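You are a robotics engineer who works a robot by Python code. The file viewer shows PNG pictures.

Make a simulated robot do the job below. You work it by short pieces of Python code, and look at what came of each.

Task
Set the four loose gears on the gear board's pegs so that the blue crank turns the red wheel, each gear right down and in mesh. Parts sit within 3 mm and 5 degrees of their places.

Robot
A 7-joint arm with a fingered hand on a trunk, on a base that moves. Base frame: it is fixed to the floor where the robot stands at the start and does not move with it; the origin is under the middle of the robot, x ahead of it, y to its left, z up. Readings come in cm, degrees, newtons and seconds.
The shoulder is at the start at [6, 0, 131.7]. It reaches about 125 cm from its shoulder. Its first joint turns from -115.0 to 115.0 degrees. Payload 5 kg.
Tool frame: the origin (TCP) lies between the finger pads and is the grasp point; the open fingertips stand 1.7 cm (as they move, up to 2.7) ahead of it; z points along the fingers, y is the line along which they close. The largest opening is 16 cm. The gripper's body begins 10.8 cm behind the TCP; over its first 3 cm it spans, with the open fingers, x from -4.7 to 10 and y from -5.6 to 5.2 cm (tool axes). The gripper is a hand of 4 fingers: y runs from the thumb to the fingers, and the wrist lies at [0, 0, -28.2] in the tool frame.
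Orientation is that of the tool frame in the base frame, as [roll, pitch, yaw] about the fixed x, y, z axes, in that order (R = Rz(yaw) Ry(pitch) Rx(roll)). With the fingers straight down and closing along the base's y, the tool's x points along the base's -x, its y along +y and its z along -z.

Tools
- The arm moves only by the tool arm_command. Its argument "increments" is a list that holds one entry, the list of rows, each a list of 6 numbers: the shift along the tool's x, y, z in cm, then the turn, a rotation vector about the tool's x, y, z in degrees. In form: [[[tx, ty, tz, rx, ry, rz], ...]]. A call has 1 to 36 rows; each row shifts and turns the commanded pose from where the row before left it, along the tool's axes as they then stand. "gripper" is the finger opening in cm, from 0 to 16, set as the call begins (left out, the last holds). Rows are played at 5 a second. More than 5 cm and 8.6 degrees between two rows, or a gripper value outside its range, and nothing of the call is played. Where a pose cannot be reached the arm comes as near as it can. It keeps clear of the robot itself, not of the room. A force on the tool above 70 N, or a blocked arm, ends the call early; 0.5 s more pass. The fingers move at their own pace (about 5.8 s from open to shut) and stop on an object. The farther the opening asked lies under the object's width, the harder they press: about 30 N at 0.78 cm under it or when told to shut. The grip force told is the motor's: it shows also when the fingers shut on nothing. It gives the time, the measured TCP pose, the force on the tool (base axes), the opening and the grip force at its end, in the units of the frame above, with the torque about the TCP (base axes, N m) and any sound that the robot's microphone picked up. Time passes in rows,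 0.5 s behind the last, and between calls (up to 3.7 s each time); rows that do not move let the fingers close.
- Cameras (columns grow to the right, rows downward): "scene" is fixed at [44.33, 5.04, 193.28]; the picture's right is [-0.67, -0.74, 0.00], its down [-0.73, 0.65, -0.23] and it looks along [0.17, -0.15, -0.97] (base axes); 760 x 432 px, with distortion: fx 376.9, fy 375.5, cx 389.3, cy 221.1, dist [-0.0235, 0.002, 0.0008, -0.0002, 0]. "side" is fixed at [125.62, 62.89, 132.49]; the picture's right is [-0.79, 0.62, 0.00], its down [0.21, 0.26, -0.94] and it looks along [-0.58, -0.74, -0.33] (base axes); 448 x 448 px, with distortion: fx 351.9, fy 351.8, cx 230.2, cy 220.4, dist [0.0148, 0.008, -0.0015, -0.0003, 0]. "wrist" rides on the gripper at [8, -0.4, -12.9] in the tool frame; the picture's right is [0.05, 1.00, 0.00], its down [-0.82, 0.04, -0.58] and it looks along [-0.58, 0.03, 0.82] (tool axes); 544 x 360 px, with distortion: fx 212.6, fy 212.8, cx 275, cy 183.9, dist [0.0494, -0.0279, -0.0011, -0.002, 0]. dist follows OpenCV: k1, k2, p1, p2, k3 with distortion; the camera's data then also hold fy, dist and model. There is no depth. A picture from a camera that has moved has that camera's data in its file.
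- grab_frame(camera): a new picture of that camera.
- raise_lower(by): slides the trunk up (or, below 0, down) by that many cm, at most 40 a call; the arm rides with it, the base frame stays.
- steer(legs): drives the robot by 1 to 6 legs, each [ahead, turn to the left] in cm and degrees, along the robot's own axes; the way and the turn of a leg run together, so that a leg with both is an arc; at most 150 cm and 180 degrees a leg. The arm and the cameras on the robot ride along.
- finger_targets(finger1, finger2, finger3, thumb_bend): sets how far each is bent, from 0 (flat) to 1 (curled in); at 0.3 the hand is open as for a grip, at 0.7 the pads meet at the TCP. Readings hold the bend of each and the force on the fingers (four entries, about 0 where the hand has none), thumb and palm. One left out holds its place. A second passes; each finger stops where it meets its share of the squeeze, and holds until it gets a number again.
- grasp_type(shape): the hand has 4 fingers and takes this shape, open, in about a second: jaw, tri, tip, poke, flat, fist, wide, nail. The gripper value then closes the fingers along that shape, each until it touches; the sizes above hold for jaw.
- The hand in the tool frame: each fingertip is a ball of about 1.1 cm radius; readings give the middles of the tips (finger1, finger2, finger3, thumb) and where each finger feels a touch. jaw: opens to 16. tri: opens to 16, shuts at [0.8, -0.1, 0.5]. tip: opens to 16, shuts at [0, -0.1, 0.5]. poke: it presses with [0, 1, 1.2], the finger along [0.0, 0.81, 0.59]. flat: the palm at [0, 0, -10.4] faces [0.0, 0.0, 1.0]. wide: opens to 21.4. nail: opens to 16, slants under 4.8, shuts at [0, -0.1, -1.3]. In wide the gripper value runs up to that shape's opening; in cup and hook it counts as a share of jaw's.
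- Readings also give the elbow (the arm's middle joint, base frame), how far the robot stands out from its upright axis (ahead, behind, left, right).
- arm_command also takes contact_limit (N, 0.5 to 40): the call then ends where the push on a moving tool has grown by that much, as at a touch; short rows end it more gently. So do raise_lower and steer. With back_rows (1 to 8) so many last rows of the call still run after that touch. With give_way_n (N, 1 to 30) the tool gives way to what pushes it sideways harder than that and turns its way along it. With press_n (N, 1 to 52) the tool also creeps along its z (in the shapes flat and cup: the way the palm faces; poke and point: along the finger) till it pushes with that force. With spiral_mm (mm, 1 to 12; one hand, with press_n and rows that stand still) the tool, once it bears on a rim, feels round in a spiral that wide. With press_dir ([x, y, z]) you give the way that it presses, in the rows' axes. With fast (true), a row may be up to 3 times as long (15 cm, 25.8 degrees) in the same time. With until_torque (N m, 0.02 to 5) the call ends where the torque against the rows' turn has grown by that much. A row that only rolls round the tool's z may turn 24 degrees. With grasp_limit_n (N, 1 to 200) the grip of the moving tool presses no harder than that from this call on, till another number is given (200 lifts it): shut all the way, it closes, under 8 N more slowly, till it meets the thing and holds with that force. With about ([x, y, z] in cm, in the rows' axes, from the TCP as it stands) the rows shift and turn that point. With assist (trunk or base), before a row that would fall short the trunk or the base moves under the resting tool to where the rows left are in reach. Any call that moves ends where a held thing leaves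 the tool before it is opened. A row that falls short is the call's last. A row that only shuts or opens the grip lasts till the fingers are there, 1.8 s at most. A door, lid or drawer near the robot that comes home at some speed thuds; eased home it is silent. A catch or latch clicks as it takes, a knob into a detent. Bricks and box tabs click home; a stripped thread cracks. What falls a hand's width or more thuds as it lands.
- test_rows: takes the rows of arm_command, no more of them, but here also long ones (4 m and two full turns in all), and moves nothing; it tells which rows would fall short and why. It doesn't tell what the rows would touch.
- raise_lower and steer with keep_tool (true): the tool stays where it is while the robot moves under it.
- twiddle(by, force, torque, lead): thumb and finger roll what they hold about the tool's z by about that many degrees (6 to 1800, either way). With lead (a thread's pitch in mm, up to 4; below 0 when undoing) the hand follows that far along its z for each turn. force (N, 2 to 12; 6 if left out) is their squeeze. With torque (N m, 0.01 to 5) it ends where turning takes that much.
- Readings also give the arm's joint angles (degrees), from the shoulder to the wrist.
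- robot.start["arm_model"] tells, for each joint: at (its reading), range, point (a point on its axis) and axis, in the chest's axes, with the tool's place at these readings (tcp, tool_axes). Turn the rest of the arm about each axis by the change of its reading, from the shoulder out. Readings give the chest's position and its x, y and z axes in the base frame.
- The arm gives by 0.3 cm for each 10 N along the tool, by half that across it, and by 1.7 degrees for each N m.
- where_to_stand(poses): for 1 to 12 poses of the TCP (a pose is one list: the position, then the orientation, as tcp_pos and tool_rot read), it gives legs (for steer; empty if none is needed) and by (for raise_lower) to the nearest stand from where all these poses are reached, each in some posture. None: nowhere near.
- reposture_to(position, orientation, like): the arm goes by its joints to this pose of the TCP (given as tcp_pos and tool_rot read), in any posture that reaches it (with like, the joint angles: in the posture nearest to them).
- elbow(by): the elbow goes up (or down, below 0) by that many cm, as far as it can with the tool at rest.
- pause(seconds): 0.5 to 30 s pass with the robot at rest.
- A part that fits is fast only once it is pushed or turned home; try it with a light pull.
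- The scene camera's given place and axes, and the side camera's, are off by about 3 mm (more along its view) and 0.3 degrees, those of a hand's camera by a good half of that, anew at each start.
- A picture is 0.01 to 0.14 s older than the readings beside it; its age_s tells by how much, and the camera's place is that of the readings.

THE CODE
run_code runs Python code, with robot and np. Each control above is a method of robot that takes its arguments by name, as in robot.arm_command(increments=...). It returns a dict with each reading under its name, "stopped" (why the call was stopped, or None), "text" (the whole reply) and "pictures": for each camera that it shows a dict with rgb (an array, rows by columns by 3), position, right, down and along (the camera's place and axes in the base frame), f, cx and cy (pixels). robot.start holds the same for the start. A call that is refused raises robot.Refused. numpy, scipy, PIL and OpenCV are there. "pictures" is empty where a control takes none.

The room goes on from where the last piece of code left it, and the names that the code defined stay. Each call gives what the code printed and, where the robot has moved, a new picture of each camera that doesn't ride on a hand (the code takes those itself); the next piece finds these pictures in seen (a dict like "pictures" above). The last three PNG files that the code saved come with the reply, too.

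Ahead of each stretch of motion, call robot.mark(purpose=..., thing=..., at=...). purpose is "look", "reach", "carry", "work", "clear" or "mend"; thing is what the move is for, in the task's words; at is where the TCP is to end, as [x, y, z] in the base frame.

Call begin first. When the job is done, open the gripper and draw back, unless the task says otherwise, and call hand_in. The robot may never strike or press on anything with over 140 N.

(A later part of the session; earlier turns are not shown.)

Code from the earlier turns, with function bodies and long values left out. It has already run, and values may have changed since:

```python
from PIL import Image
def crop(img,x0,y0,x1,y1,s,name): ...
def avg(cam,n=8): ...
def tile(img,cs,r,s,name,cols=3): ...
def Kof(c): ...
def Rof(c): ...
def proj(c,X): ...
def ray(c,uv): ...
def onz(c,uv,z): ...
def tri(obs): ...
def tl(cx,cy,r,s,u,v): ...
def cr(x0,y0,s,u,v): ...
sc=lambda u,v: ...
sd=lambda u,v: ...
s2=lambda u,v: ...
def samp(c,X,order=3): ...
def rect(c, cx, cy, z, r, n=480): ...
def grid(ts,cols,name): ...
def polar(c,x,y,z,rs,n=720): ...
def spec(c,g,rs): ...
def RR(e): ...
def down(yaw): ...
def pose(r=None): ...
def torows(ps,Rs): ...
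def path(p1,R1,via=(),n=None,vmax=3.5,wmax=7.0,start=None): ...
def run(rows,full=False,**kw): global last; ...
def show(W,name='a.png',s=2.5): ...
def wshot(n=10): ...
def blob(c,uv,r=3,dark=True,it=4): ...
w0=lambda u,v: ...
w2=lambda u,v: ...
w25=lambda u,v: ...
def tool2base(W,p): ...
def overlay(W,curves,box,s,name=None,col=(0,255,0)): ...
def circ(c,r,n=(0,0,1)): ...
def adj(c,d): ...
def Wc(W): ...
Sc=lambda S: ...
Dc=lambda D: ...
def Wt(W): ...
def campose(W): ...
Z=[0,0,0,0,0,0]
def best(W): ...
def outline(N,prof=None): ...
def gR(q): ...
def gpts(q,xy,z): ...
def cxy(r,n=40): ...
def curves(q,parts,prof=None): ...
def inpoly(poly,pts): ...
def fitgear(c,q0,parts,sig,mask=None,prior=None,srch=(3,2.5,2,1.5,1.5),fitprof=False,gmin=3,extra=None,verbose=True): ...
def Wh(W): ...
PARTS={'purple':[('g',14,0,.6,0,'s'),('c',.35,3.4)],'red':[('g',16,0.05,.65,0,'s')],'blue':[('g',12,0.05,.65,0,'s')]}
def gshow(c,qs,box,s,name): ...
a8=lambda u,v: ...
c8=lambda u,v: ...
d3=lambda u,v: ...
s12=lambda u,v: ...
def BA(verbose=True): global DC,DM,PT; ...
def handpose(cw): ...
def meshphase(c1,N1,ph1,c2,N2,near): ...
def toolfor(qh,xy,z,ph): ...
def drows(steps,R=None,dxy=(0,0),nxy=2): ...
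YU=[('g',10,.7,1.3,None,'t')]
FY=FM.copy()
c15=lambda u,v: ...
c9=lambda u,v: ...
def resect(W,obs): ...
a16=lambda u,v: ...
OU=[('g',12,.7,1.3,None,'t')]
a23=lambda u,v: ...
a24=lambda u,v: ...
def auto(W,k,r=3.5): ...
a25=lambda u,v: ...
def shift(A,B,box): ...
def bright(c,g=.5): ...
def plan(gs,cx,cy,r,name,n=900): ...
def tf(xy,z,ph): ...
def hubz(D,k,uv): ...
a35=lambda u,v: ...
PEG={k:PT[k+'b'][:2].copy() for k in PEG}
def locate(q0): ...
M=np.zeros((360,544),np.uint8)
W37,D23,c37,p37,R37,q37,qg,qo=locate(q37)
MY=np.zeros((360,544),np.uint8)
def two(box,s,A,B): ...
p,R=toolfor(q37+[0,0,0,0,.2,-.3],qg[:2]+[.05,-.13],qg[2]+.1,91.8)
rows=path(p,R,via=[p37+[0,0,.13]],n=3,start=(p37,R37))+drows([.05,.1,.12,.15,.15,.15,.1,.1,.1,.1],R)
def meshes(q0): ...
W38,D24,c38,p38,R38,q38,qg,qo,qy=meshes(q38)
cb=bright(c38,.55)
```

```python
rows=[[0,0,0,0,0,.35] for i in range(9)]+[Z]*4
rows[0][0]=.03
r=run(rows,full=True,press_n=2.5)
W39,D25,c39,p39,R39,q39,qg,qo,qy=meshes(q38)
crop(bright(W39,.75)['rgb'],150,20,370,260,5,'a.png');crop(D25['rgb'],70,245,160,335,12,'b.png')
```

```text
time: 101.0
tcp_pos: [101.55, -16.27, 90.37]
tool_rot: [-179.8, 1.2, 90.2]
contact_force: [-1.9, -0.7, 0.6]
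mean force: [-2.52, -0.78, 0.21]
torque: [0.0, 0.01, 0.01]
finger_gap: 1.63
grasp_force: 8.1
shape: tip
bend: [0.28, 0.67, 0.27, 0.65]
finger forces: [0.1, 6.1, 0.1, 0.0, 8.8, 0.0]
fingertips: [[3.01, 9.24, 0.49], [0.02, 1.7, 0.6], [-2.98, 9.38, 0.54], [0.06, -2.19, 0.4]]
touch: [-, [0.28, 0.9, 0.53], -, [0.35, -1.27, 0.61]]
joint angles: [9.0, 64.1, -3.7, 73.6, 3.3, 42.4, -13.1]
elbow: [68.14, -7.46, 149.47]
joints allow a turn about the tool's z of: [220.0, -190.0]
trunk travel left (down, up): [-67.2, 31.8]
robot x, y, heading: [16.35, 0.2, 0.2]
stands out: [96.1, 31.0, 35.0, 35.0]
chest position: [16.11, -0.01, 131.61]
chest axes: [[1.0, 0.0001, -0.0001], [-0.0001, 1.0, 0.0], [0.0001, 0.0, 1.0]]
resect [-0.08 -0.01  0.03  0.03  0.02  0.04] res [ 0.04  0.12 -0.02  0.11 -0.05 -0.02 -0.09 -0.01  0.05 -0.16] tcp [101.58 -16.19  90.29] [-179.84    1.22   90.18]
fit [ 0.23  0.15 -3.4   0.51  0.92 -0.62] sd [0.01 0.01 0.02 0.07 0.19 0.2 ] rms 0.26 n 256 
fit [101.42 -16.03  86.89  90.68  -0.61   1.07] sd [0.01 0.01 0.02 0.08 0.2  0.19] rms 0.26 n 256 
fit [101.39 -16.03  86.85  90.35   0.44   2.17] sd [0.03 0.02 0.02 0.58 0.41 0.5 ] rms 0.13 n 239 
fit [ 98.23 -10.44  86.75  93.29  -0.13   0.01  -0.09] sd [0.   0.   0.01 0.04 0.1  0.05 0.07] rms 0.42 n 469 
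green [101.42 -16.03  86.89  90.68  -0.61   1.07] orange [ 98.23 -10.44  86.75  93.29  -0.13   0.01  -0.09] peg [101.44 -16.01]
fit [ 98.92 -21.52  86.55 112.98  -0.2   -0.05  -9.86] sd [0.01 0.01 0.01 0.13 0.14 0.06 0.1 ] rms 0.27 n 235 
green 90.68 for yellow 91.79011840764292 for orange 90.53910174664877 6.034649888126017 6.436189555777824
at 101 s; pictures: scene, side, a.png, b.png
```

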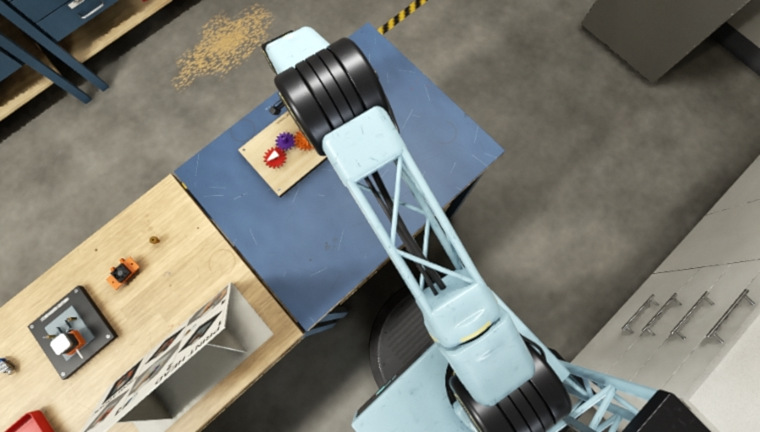

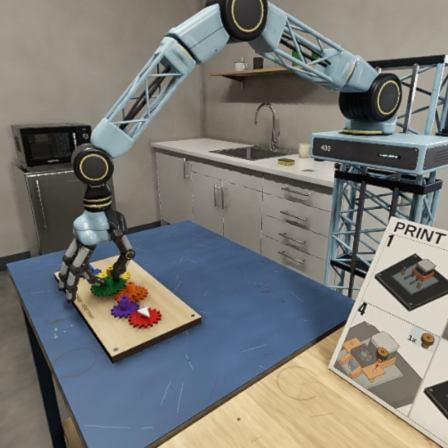

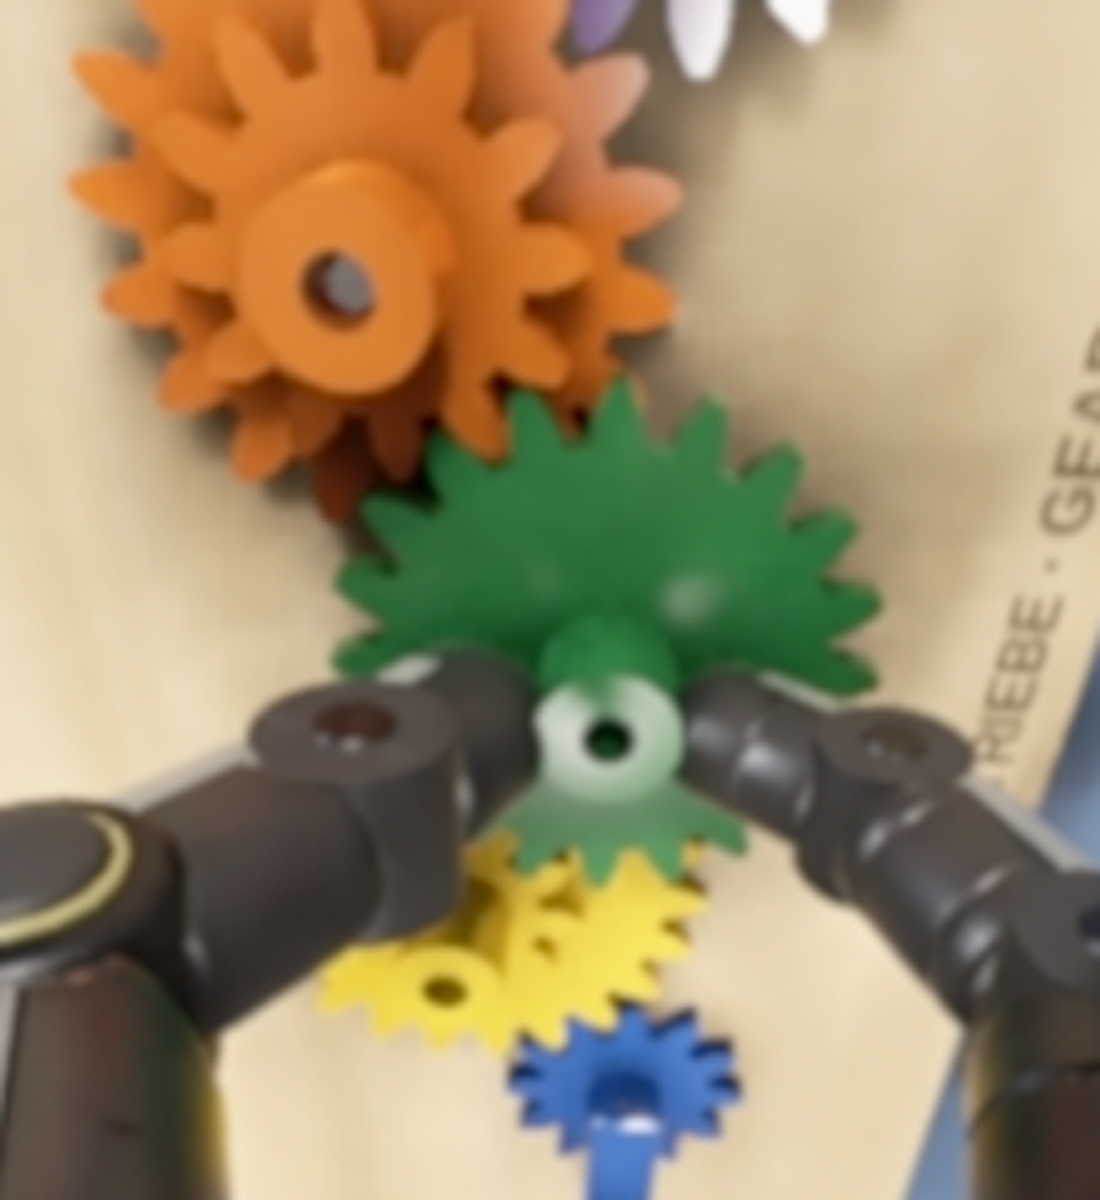

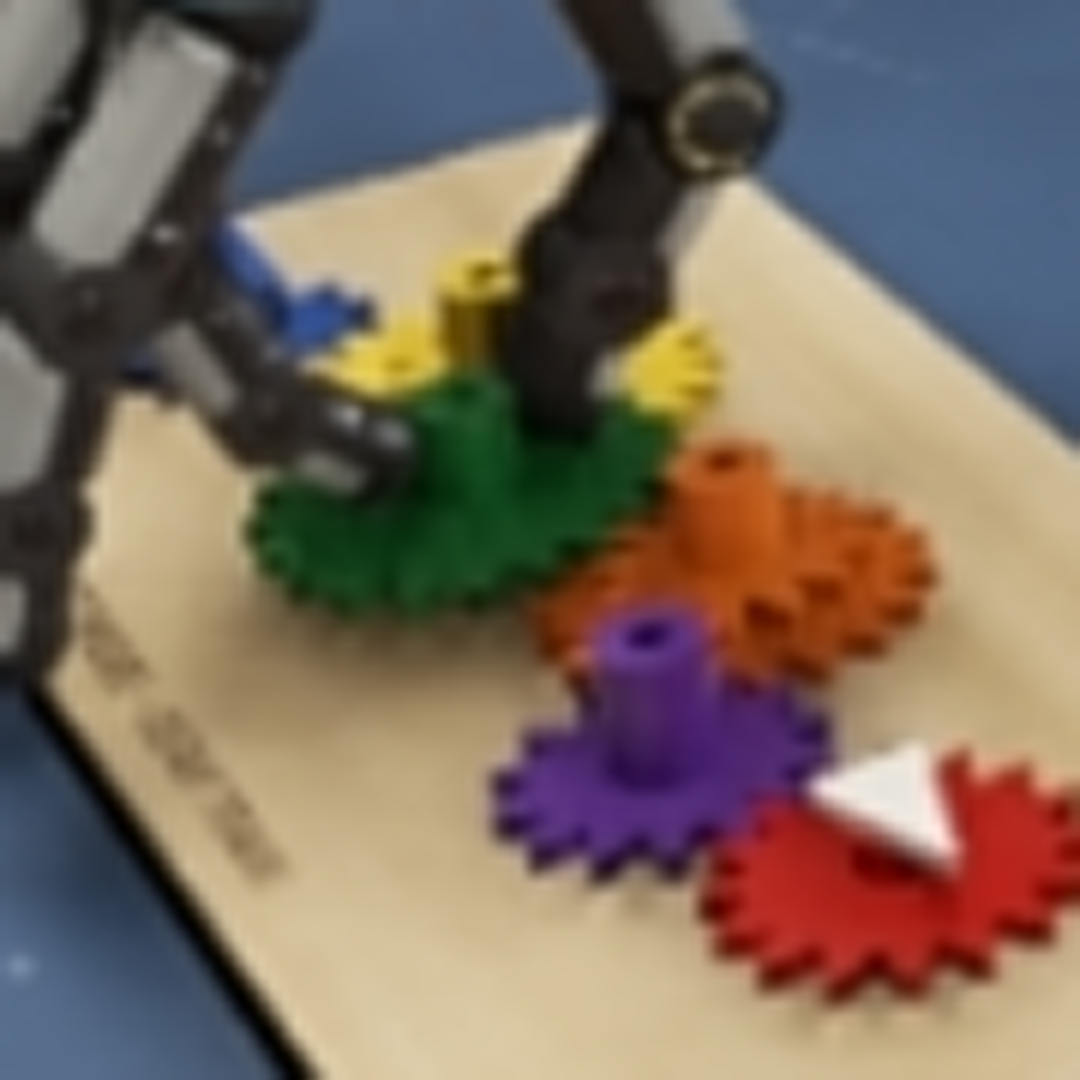

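```python
r=run(drows([.12,.12,.1,.1,.1,.1,.1],R39,dxy=(-.04,0)),full=True,contact_limit=6)
W40,D26,c40,p40,R40,q40,qg,qo,qy=meshes(q39)
crop(bright(W40,.75)['rgb'],150,20,370,260,5,'a.png');crop(D26['rgb'],70,245,160,335,12,'b.png')
print(hubz(D26,'p2',blob(D26,proj(Dc(D26),[*PEG['p2'],89.95])[0],2)))
```

```text
time: 102.9
tcp_pos: [101.57, -16.19, 90.05]
tool_rot: [-179.8, 1.1, 90.2]
contact_force: [-1.0, -0.5, 0.3]
torque: [0.01, 0.0, 0.02]
finger_gap: 1.7
grasp_force: 14.5
shape: tip
bend: [0.27, 0.67, 0.27, 0.65]
finger forces: [0.0, 12.0, 0.0, 0.0, 14.1, 0.0]
fingertips: [[3.02, 9.4, 0.53], [0.02, 1.7, 0.6], [-2.98, 9.49, 0.38], [0.06, -2.19, 0.4]]
touch: [-, [0.25, 0.96, 0.6], -, [0.32, -1.29, 0.44]]
joint angles: [9.0, 64.3, -3.7, 73.5, 3.3, 42.2, -13.1]
elbow: [68.42, -7.74, 149.38]
joints allow a turn about the tool's z of: [220.0, -190.0]
trunk travel left (down, up): [-67.2, 31.8]
robot x, y, heading: [16.35, 0.2, 0.2]
stands out: [96.1, 31.0, 35.0, 35.0]
chest position: [16.1, -0.01, 131.6]
chest axes: [[1.0, 0.0, -0.0001], [0.0, 1.0, 0.0], [0.0001, 0.0, 1.0]]
stopped in row 7: the force on the tool changed by as much as was asked; the commanded pose now lies on the row's line, as far along as the tool got
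resect [ 0.04 -0.05 -0.01 -0.01 -0.03  0.04] res [ 0.15  0.01 -0.07  0.1   0.01 -0.02 -0.06  0.    0.09 -0.14] tcp [101.53 -16.22  90.02] [-179.73    1.08   90.19]
fit [ 0.26  0.08 -3.38  0.77 -0.29 -1.38] sd [0.01 0.01 0.02 0.07 0.19 0.2 ] rms 0.25 n 241 
fit [101.44 -16.02  86.63  90.95   0.29  -0.03] sd [0.01 0.01 0.02 0.08 0.2  0.19] rms 0.26 n 243 
fit [101.48 -16.02  86.54  89.75  -0.25   0.46] sd [0.04 0.02 0.03 0.6  0.43 0.51] rms 0.14 n 235 
fit [ 98.21 -10.44  86.81  93.38  -0.11   0.03   0.  ] sd [0.   0.   0.01 0.04 0.09 0.05 0.07] rms 0.47 n 458 
green [101.44 -16.02  86.63  90.95   0.29  -0.03] orange [ 98.21 -10.44  86.81  93.38  -0.11   0.03   0.  ] peg [101.44 -16.01]
fit [ 98.9  -21.56  86.55 112.92  -0.18  -0.03  -9.83] sd [0.01 0.01 0.01 0.13 0.14 0.05 0.1 ] rms 0.27 n 223 
green 90.95 for yellow 91.53318572832484 for orange 91.02203338992317 6.088888407952929 6.450038321191953
(np.float64(89.91), np.float64(0.03))
at 103 s; pictures: scene, side, a.png, b.png
```

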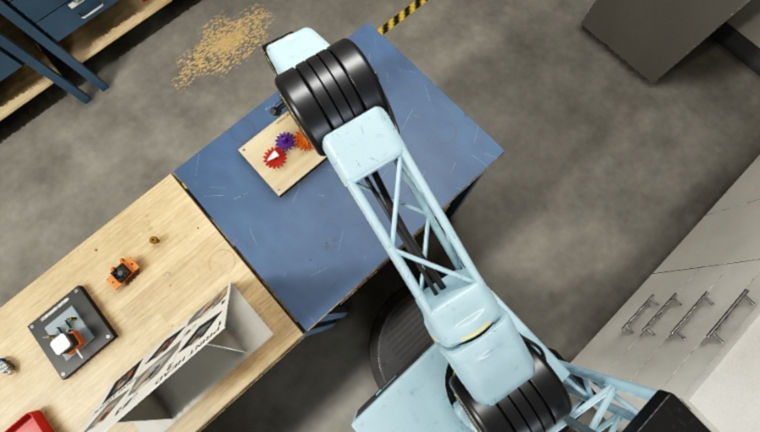

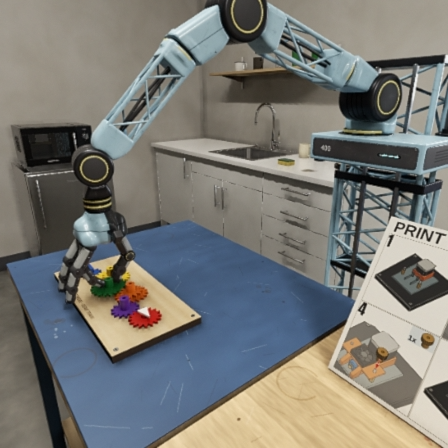

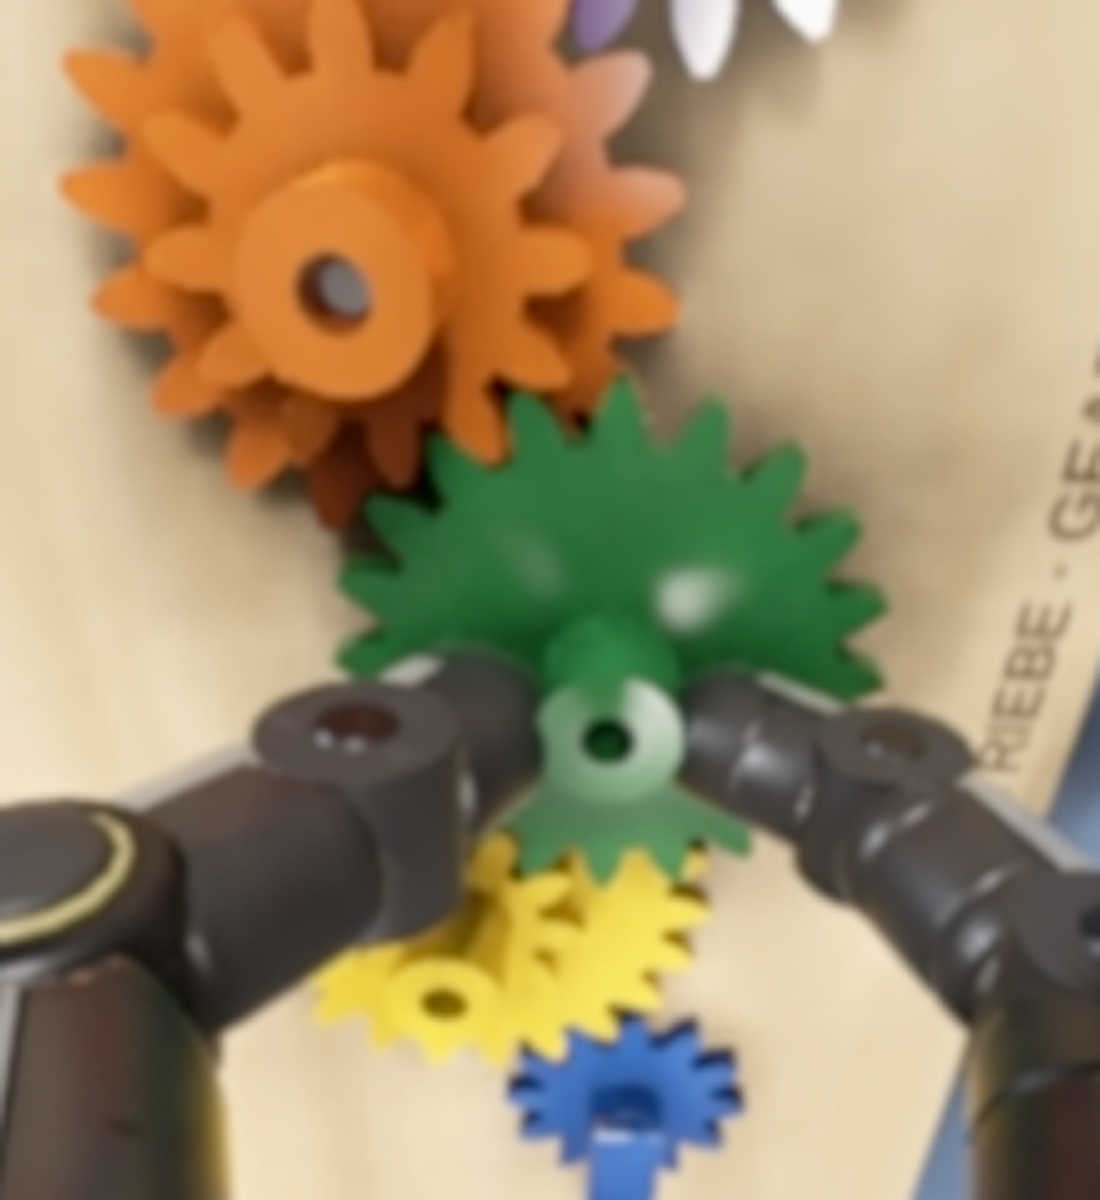

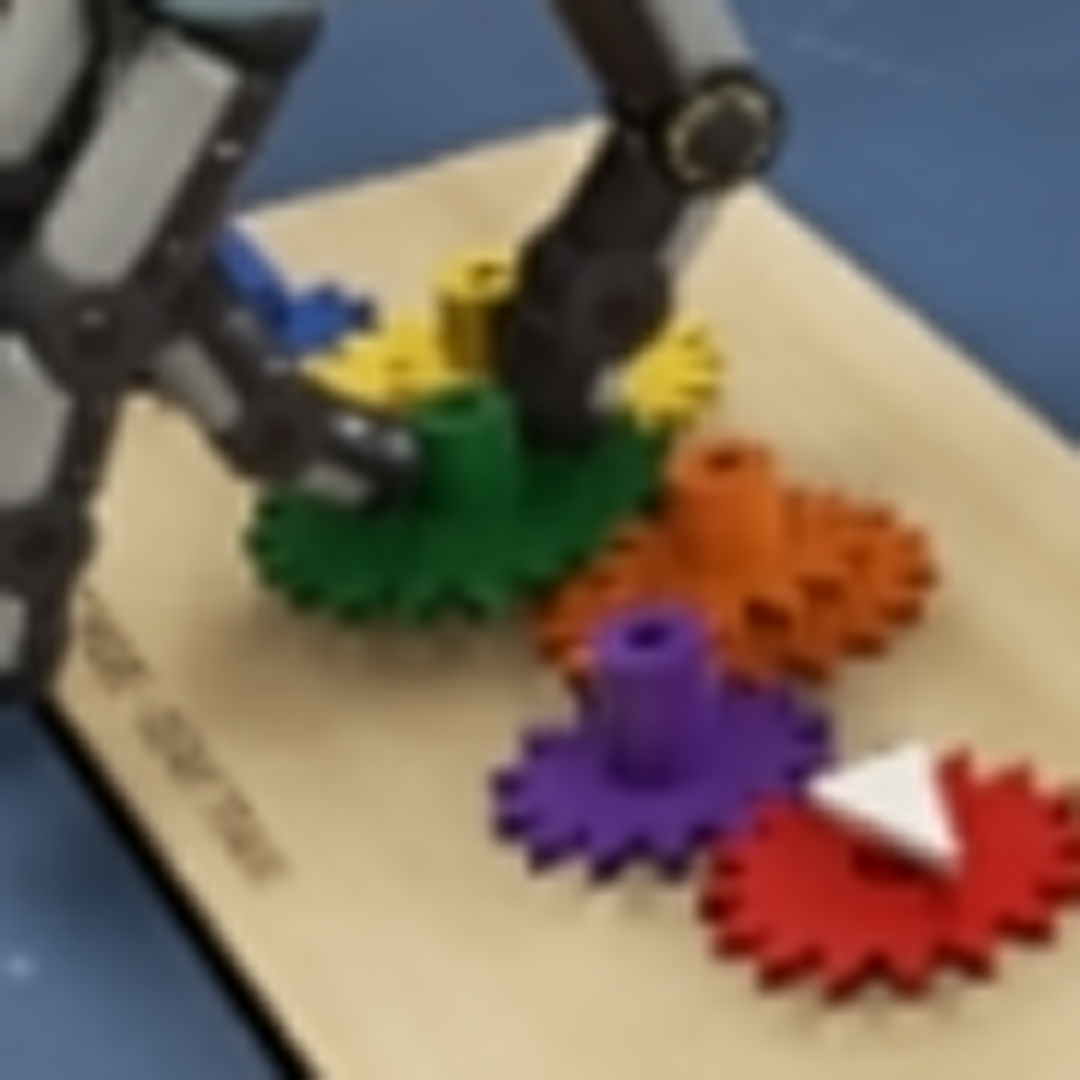

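```python
p=np.array([80,-34,110.])
robot.mark(purpose='clear',thing='green gear',at=p.tolist())
r=run([[0,0,-.08,0,0,0],[0,0,-.1,0,0,0],[0,0,-.1,0,0,0],Z],gripper=4.2)
assert r['finger_gap']>2.8 and max(r['finger forces'])<2
r=run(path(p,R40,via=[p40+[0,0,12],p40+[-2,-2,18]],n=16,start=(p40+[0,0,.28],R40)),gripper=8)
S7=avg('scene');D27=avg('side');W41=wshot()
for k in PEG: print(k,hubz(D27,k,blob(D27,proj(Dc(D27),[*PEG[k],89.92])[0],2)))
for n,k,ph in [('yellow','p1',113),('green','p2',91),('orange','p3',93.3),('purple','p4',95.3)]:
    print(n,PEG[k],end=' ');fitgear(Sc(S7),[*PEG[k],86.55,ph,0,0],PARTS[n],np.array([.2,.2,.01,20,.05,.05]),srch=(1.5,1,1))
crop(S7['rgb'],255,75,365,180,10,'a.png');crop(D27['rgb'],70,245,170,335,12,'b.png')
```

```text
{'time': 104.8, 'tcp_pos': [101.63, -16.2, 90.37], 'tool_rot': [-179.9, 1.2, 90.2], 'contact_force': [0.1, -0.5, 0.1], 'torque': [0.0, 0.03, 0.0], 'finger_gap': 4.28, 'grasp_force': 0.1, 'finger forces': [0.0, 0.1, 0.0, 0.1, 0.0, 0.0], 'fingertips': [[2.96, 12.34, -1.56], [0.0, 3.14, 0.59], [-3.08, 12.45, -1.48], [-0.02, -3.43, 0.37]], 'joint angles': [9.0, 64.1, -3.7, 73.6, 3.2, 42.3, -13.1], 'stopped': None}
{'time': 108.4, 'tcp_pos': [79.94, -33.9, 109.81], 'tool_rot': [-179.9, 1.1, 90.1], 'contact_force': [0.2, -0.7, -0.5], 'torque': [0.05, 0.0, 0.02], 'finger_gap': 7.88, 'grasp_force': 0.0, 'finger forces': [0.0, 0.1, 0.1, 0.1, 0.1, 0.0], 'fingertips': [[2.96, 12.34, -1.56], [0.03, 4.98, 0.54], [-3.08, 12.45, -1.48], [0.02, -5.17, 0.45]], 'joint angles': [27.0, 36.1, -3.9, 102.3, 1.9, 41.2, -31.7], 'stopped': None}
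p1 (np.float64(89.93), np.float64(0.12))
p2 (np.float64(89.92), np.float64(0.17))
p3 (np.float64(89.89), np.float64(0.05))
p4 (np.float64(89.9), np.float64(0.19))
yellow [ 98.92 -21.43] fit [ 99.   -21.53  86.55 113.7   -0.01  -0.  ] sd [0.02 0.02 0.01 0.29 0.05 0.05] rms 0.14 n 357 
green [101.44 -16.01] fit [101.47 -15.99  86.55  90.67  -0.    -0.  ] sd [0.02 0.02 0.01 0.26 0.05 0.05] rms 0.11 n 413 
orange [ 98.2  -10.51] fit [ 98.22 -10.46  86.55  93.57   0.    -0.  ] sd [0.02 0.02 0.01 0.31 0.05 0.05] rms 0.12 n 328 
purple [101.88  -5.24] fit [101.96  -5.21  86.55  96.18  -0.     0.  ] sd [0.02 0.02 0.01 0.41 0.05 0.05] rms 0.1 n 313
at 108 s; pictures: scene, side, a.png, b.png
```

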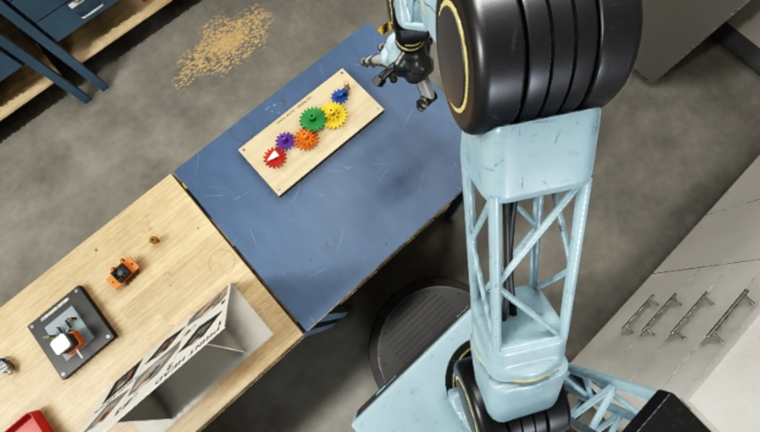

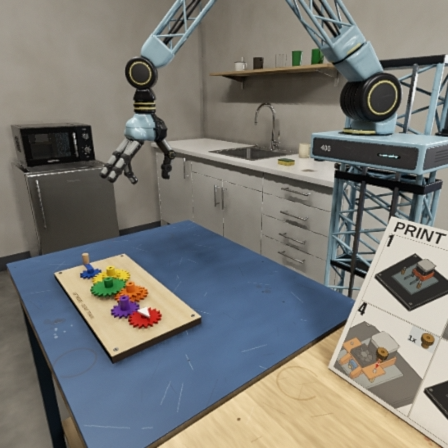

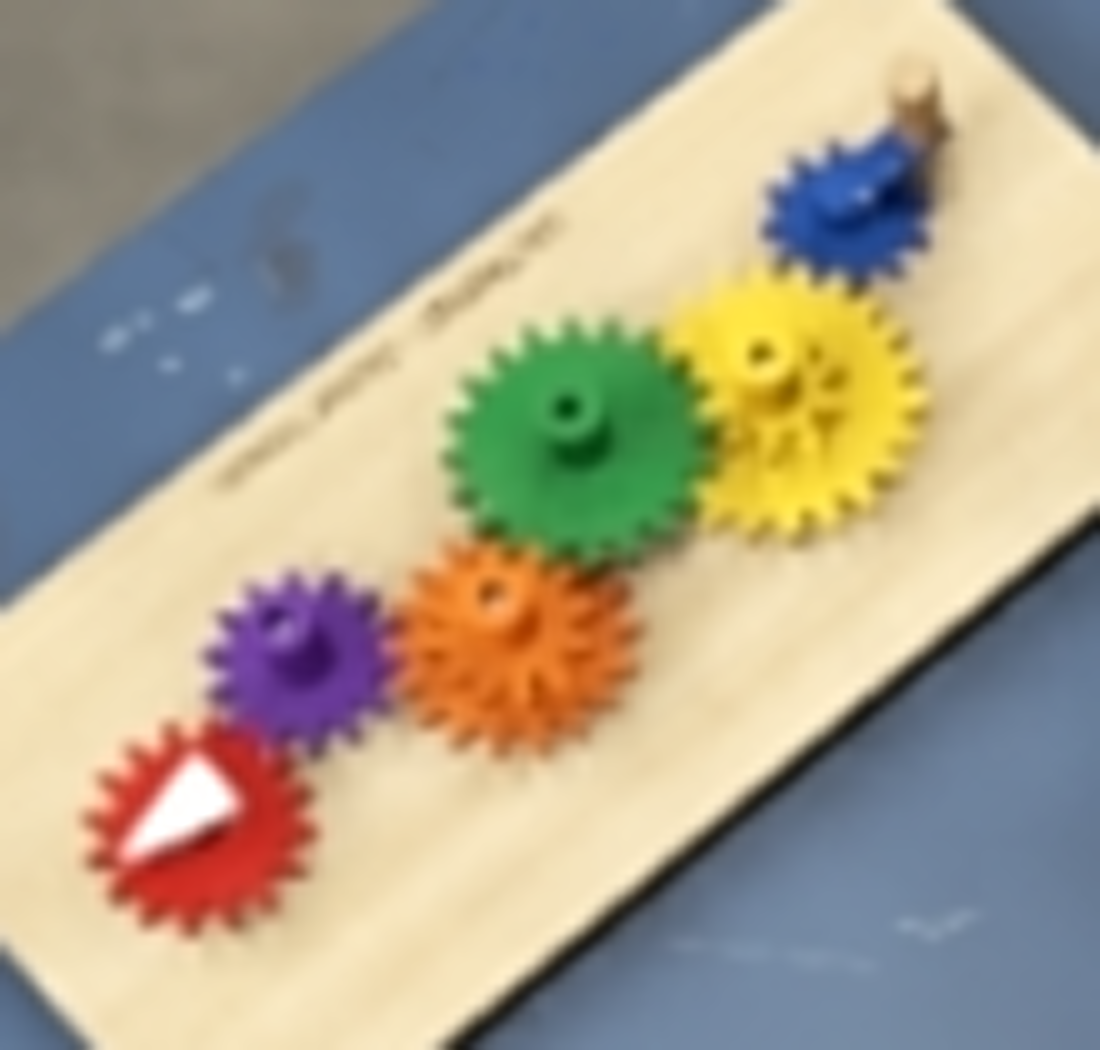

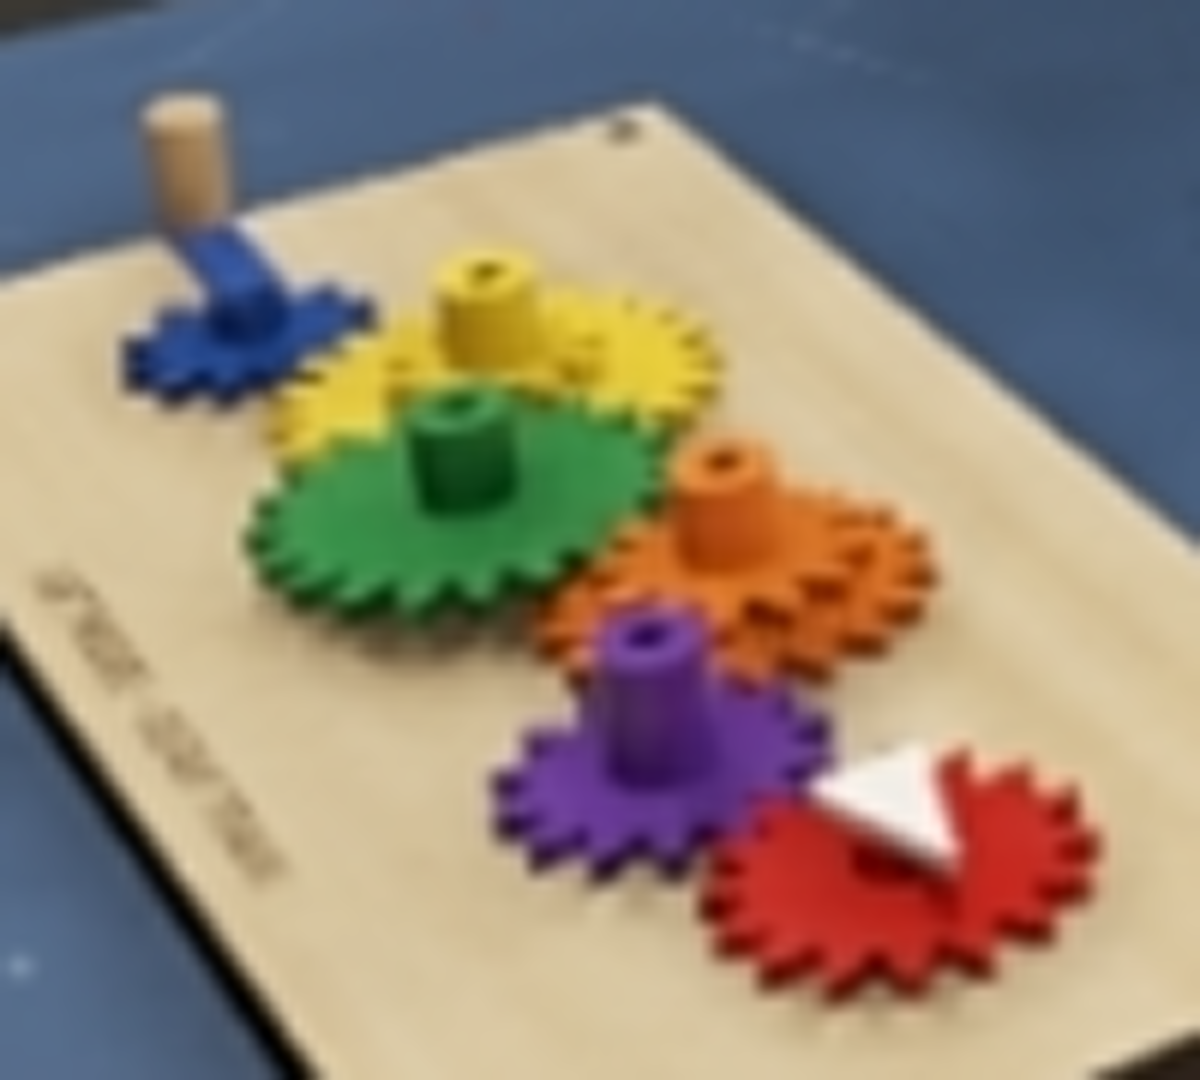

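Request:
hand_in()

```text
Handed in.
```

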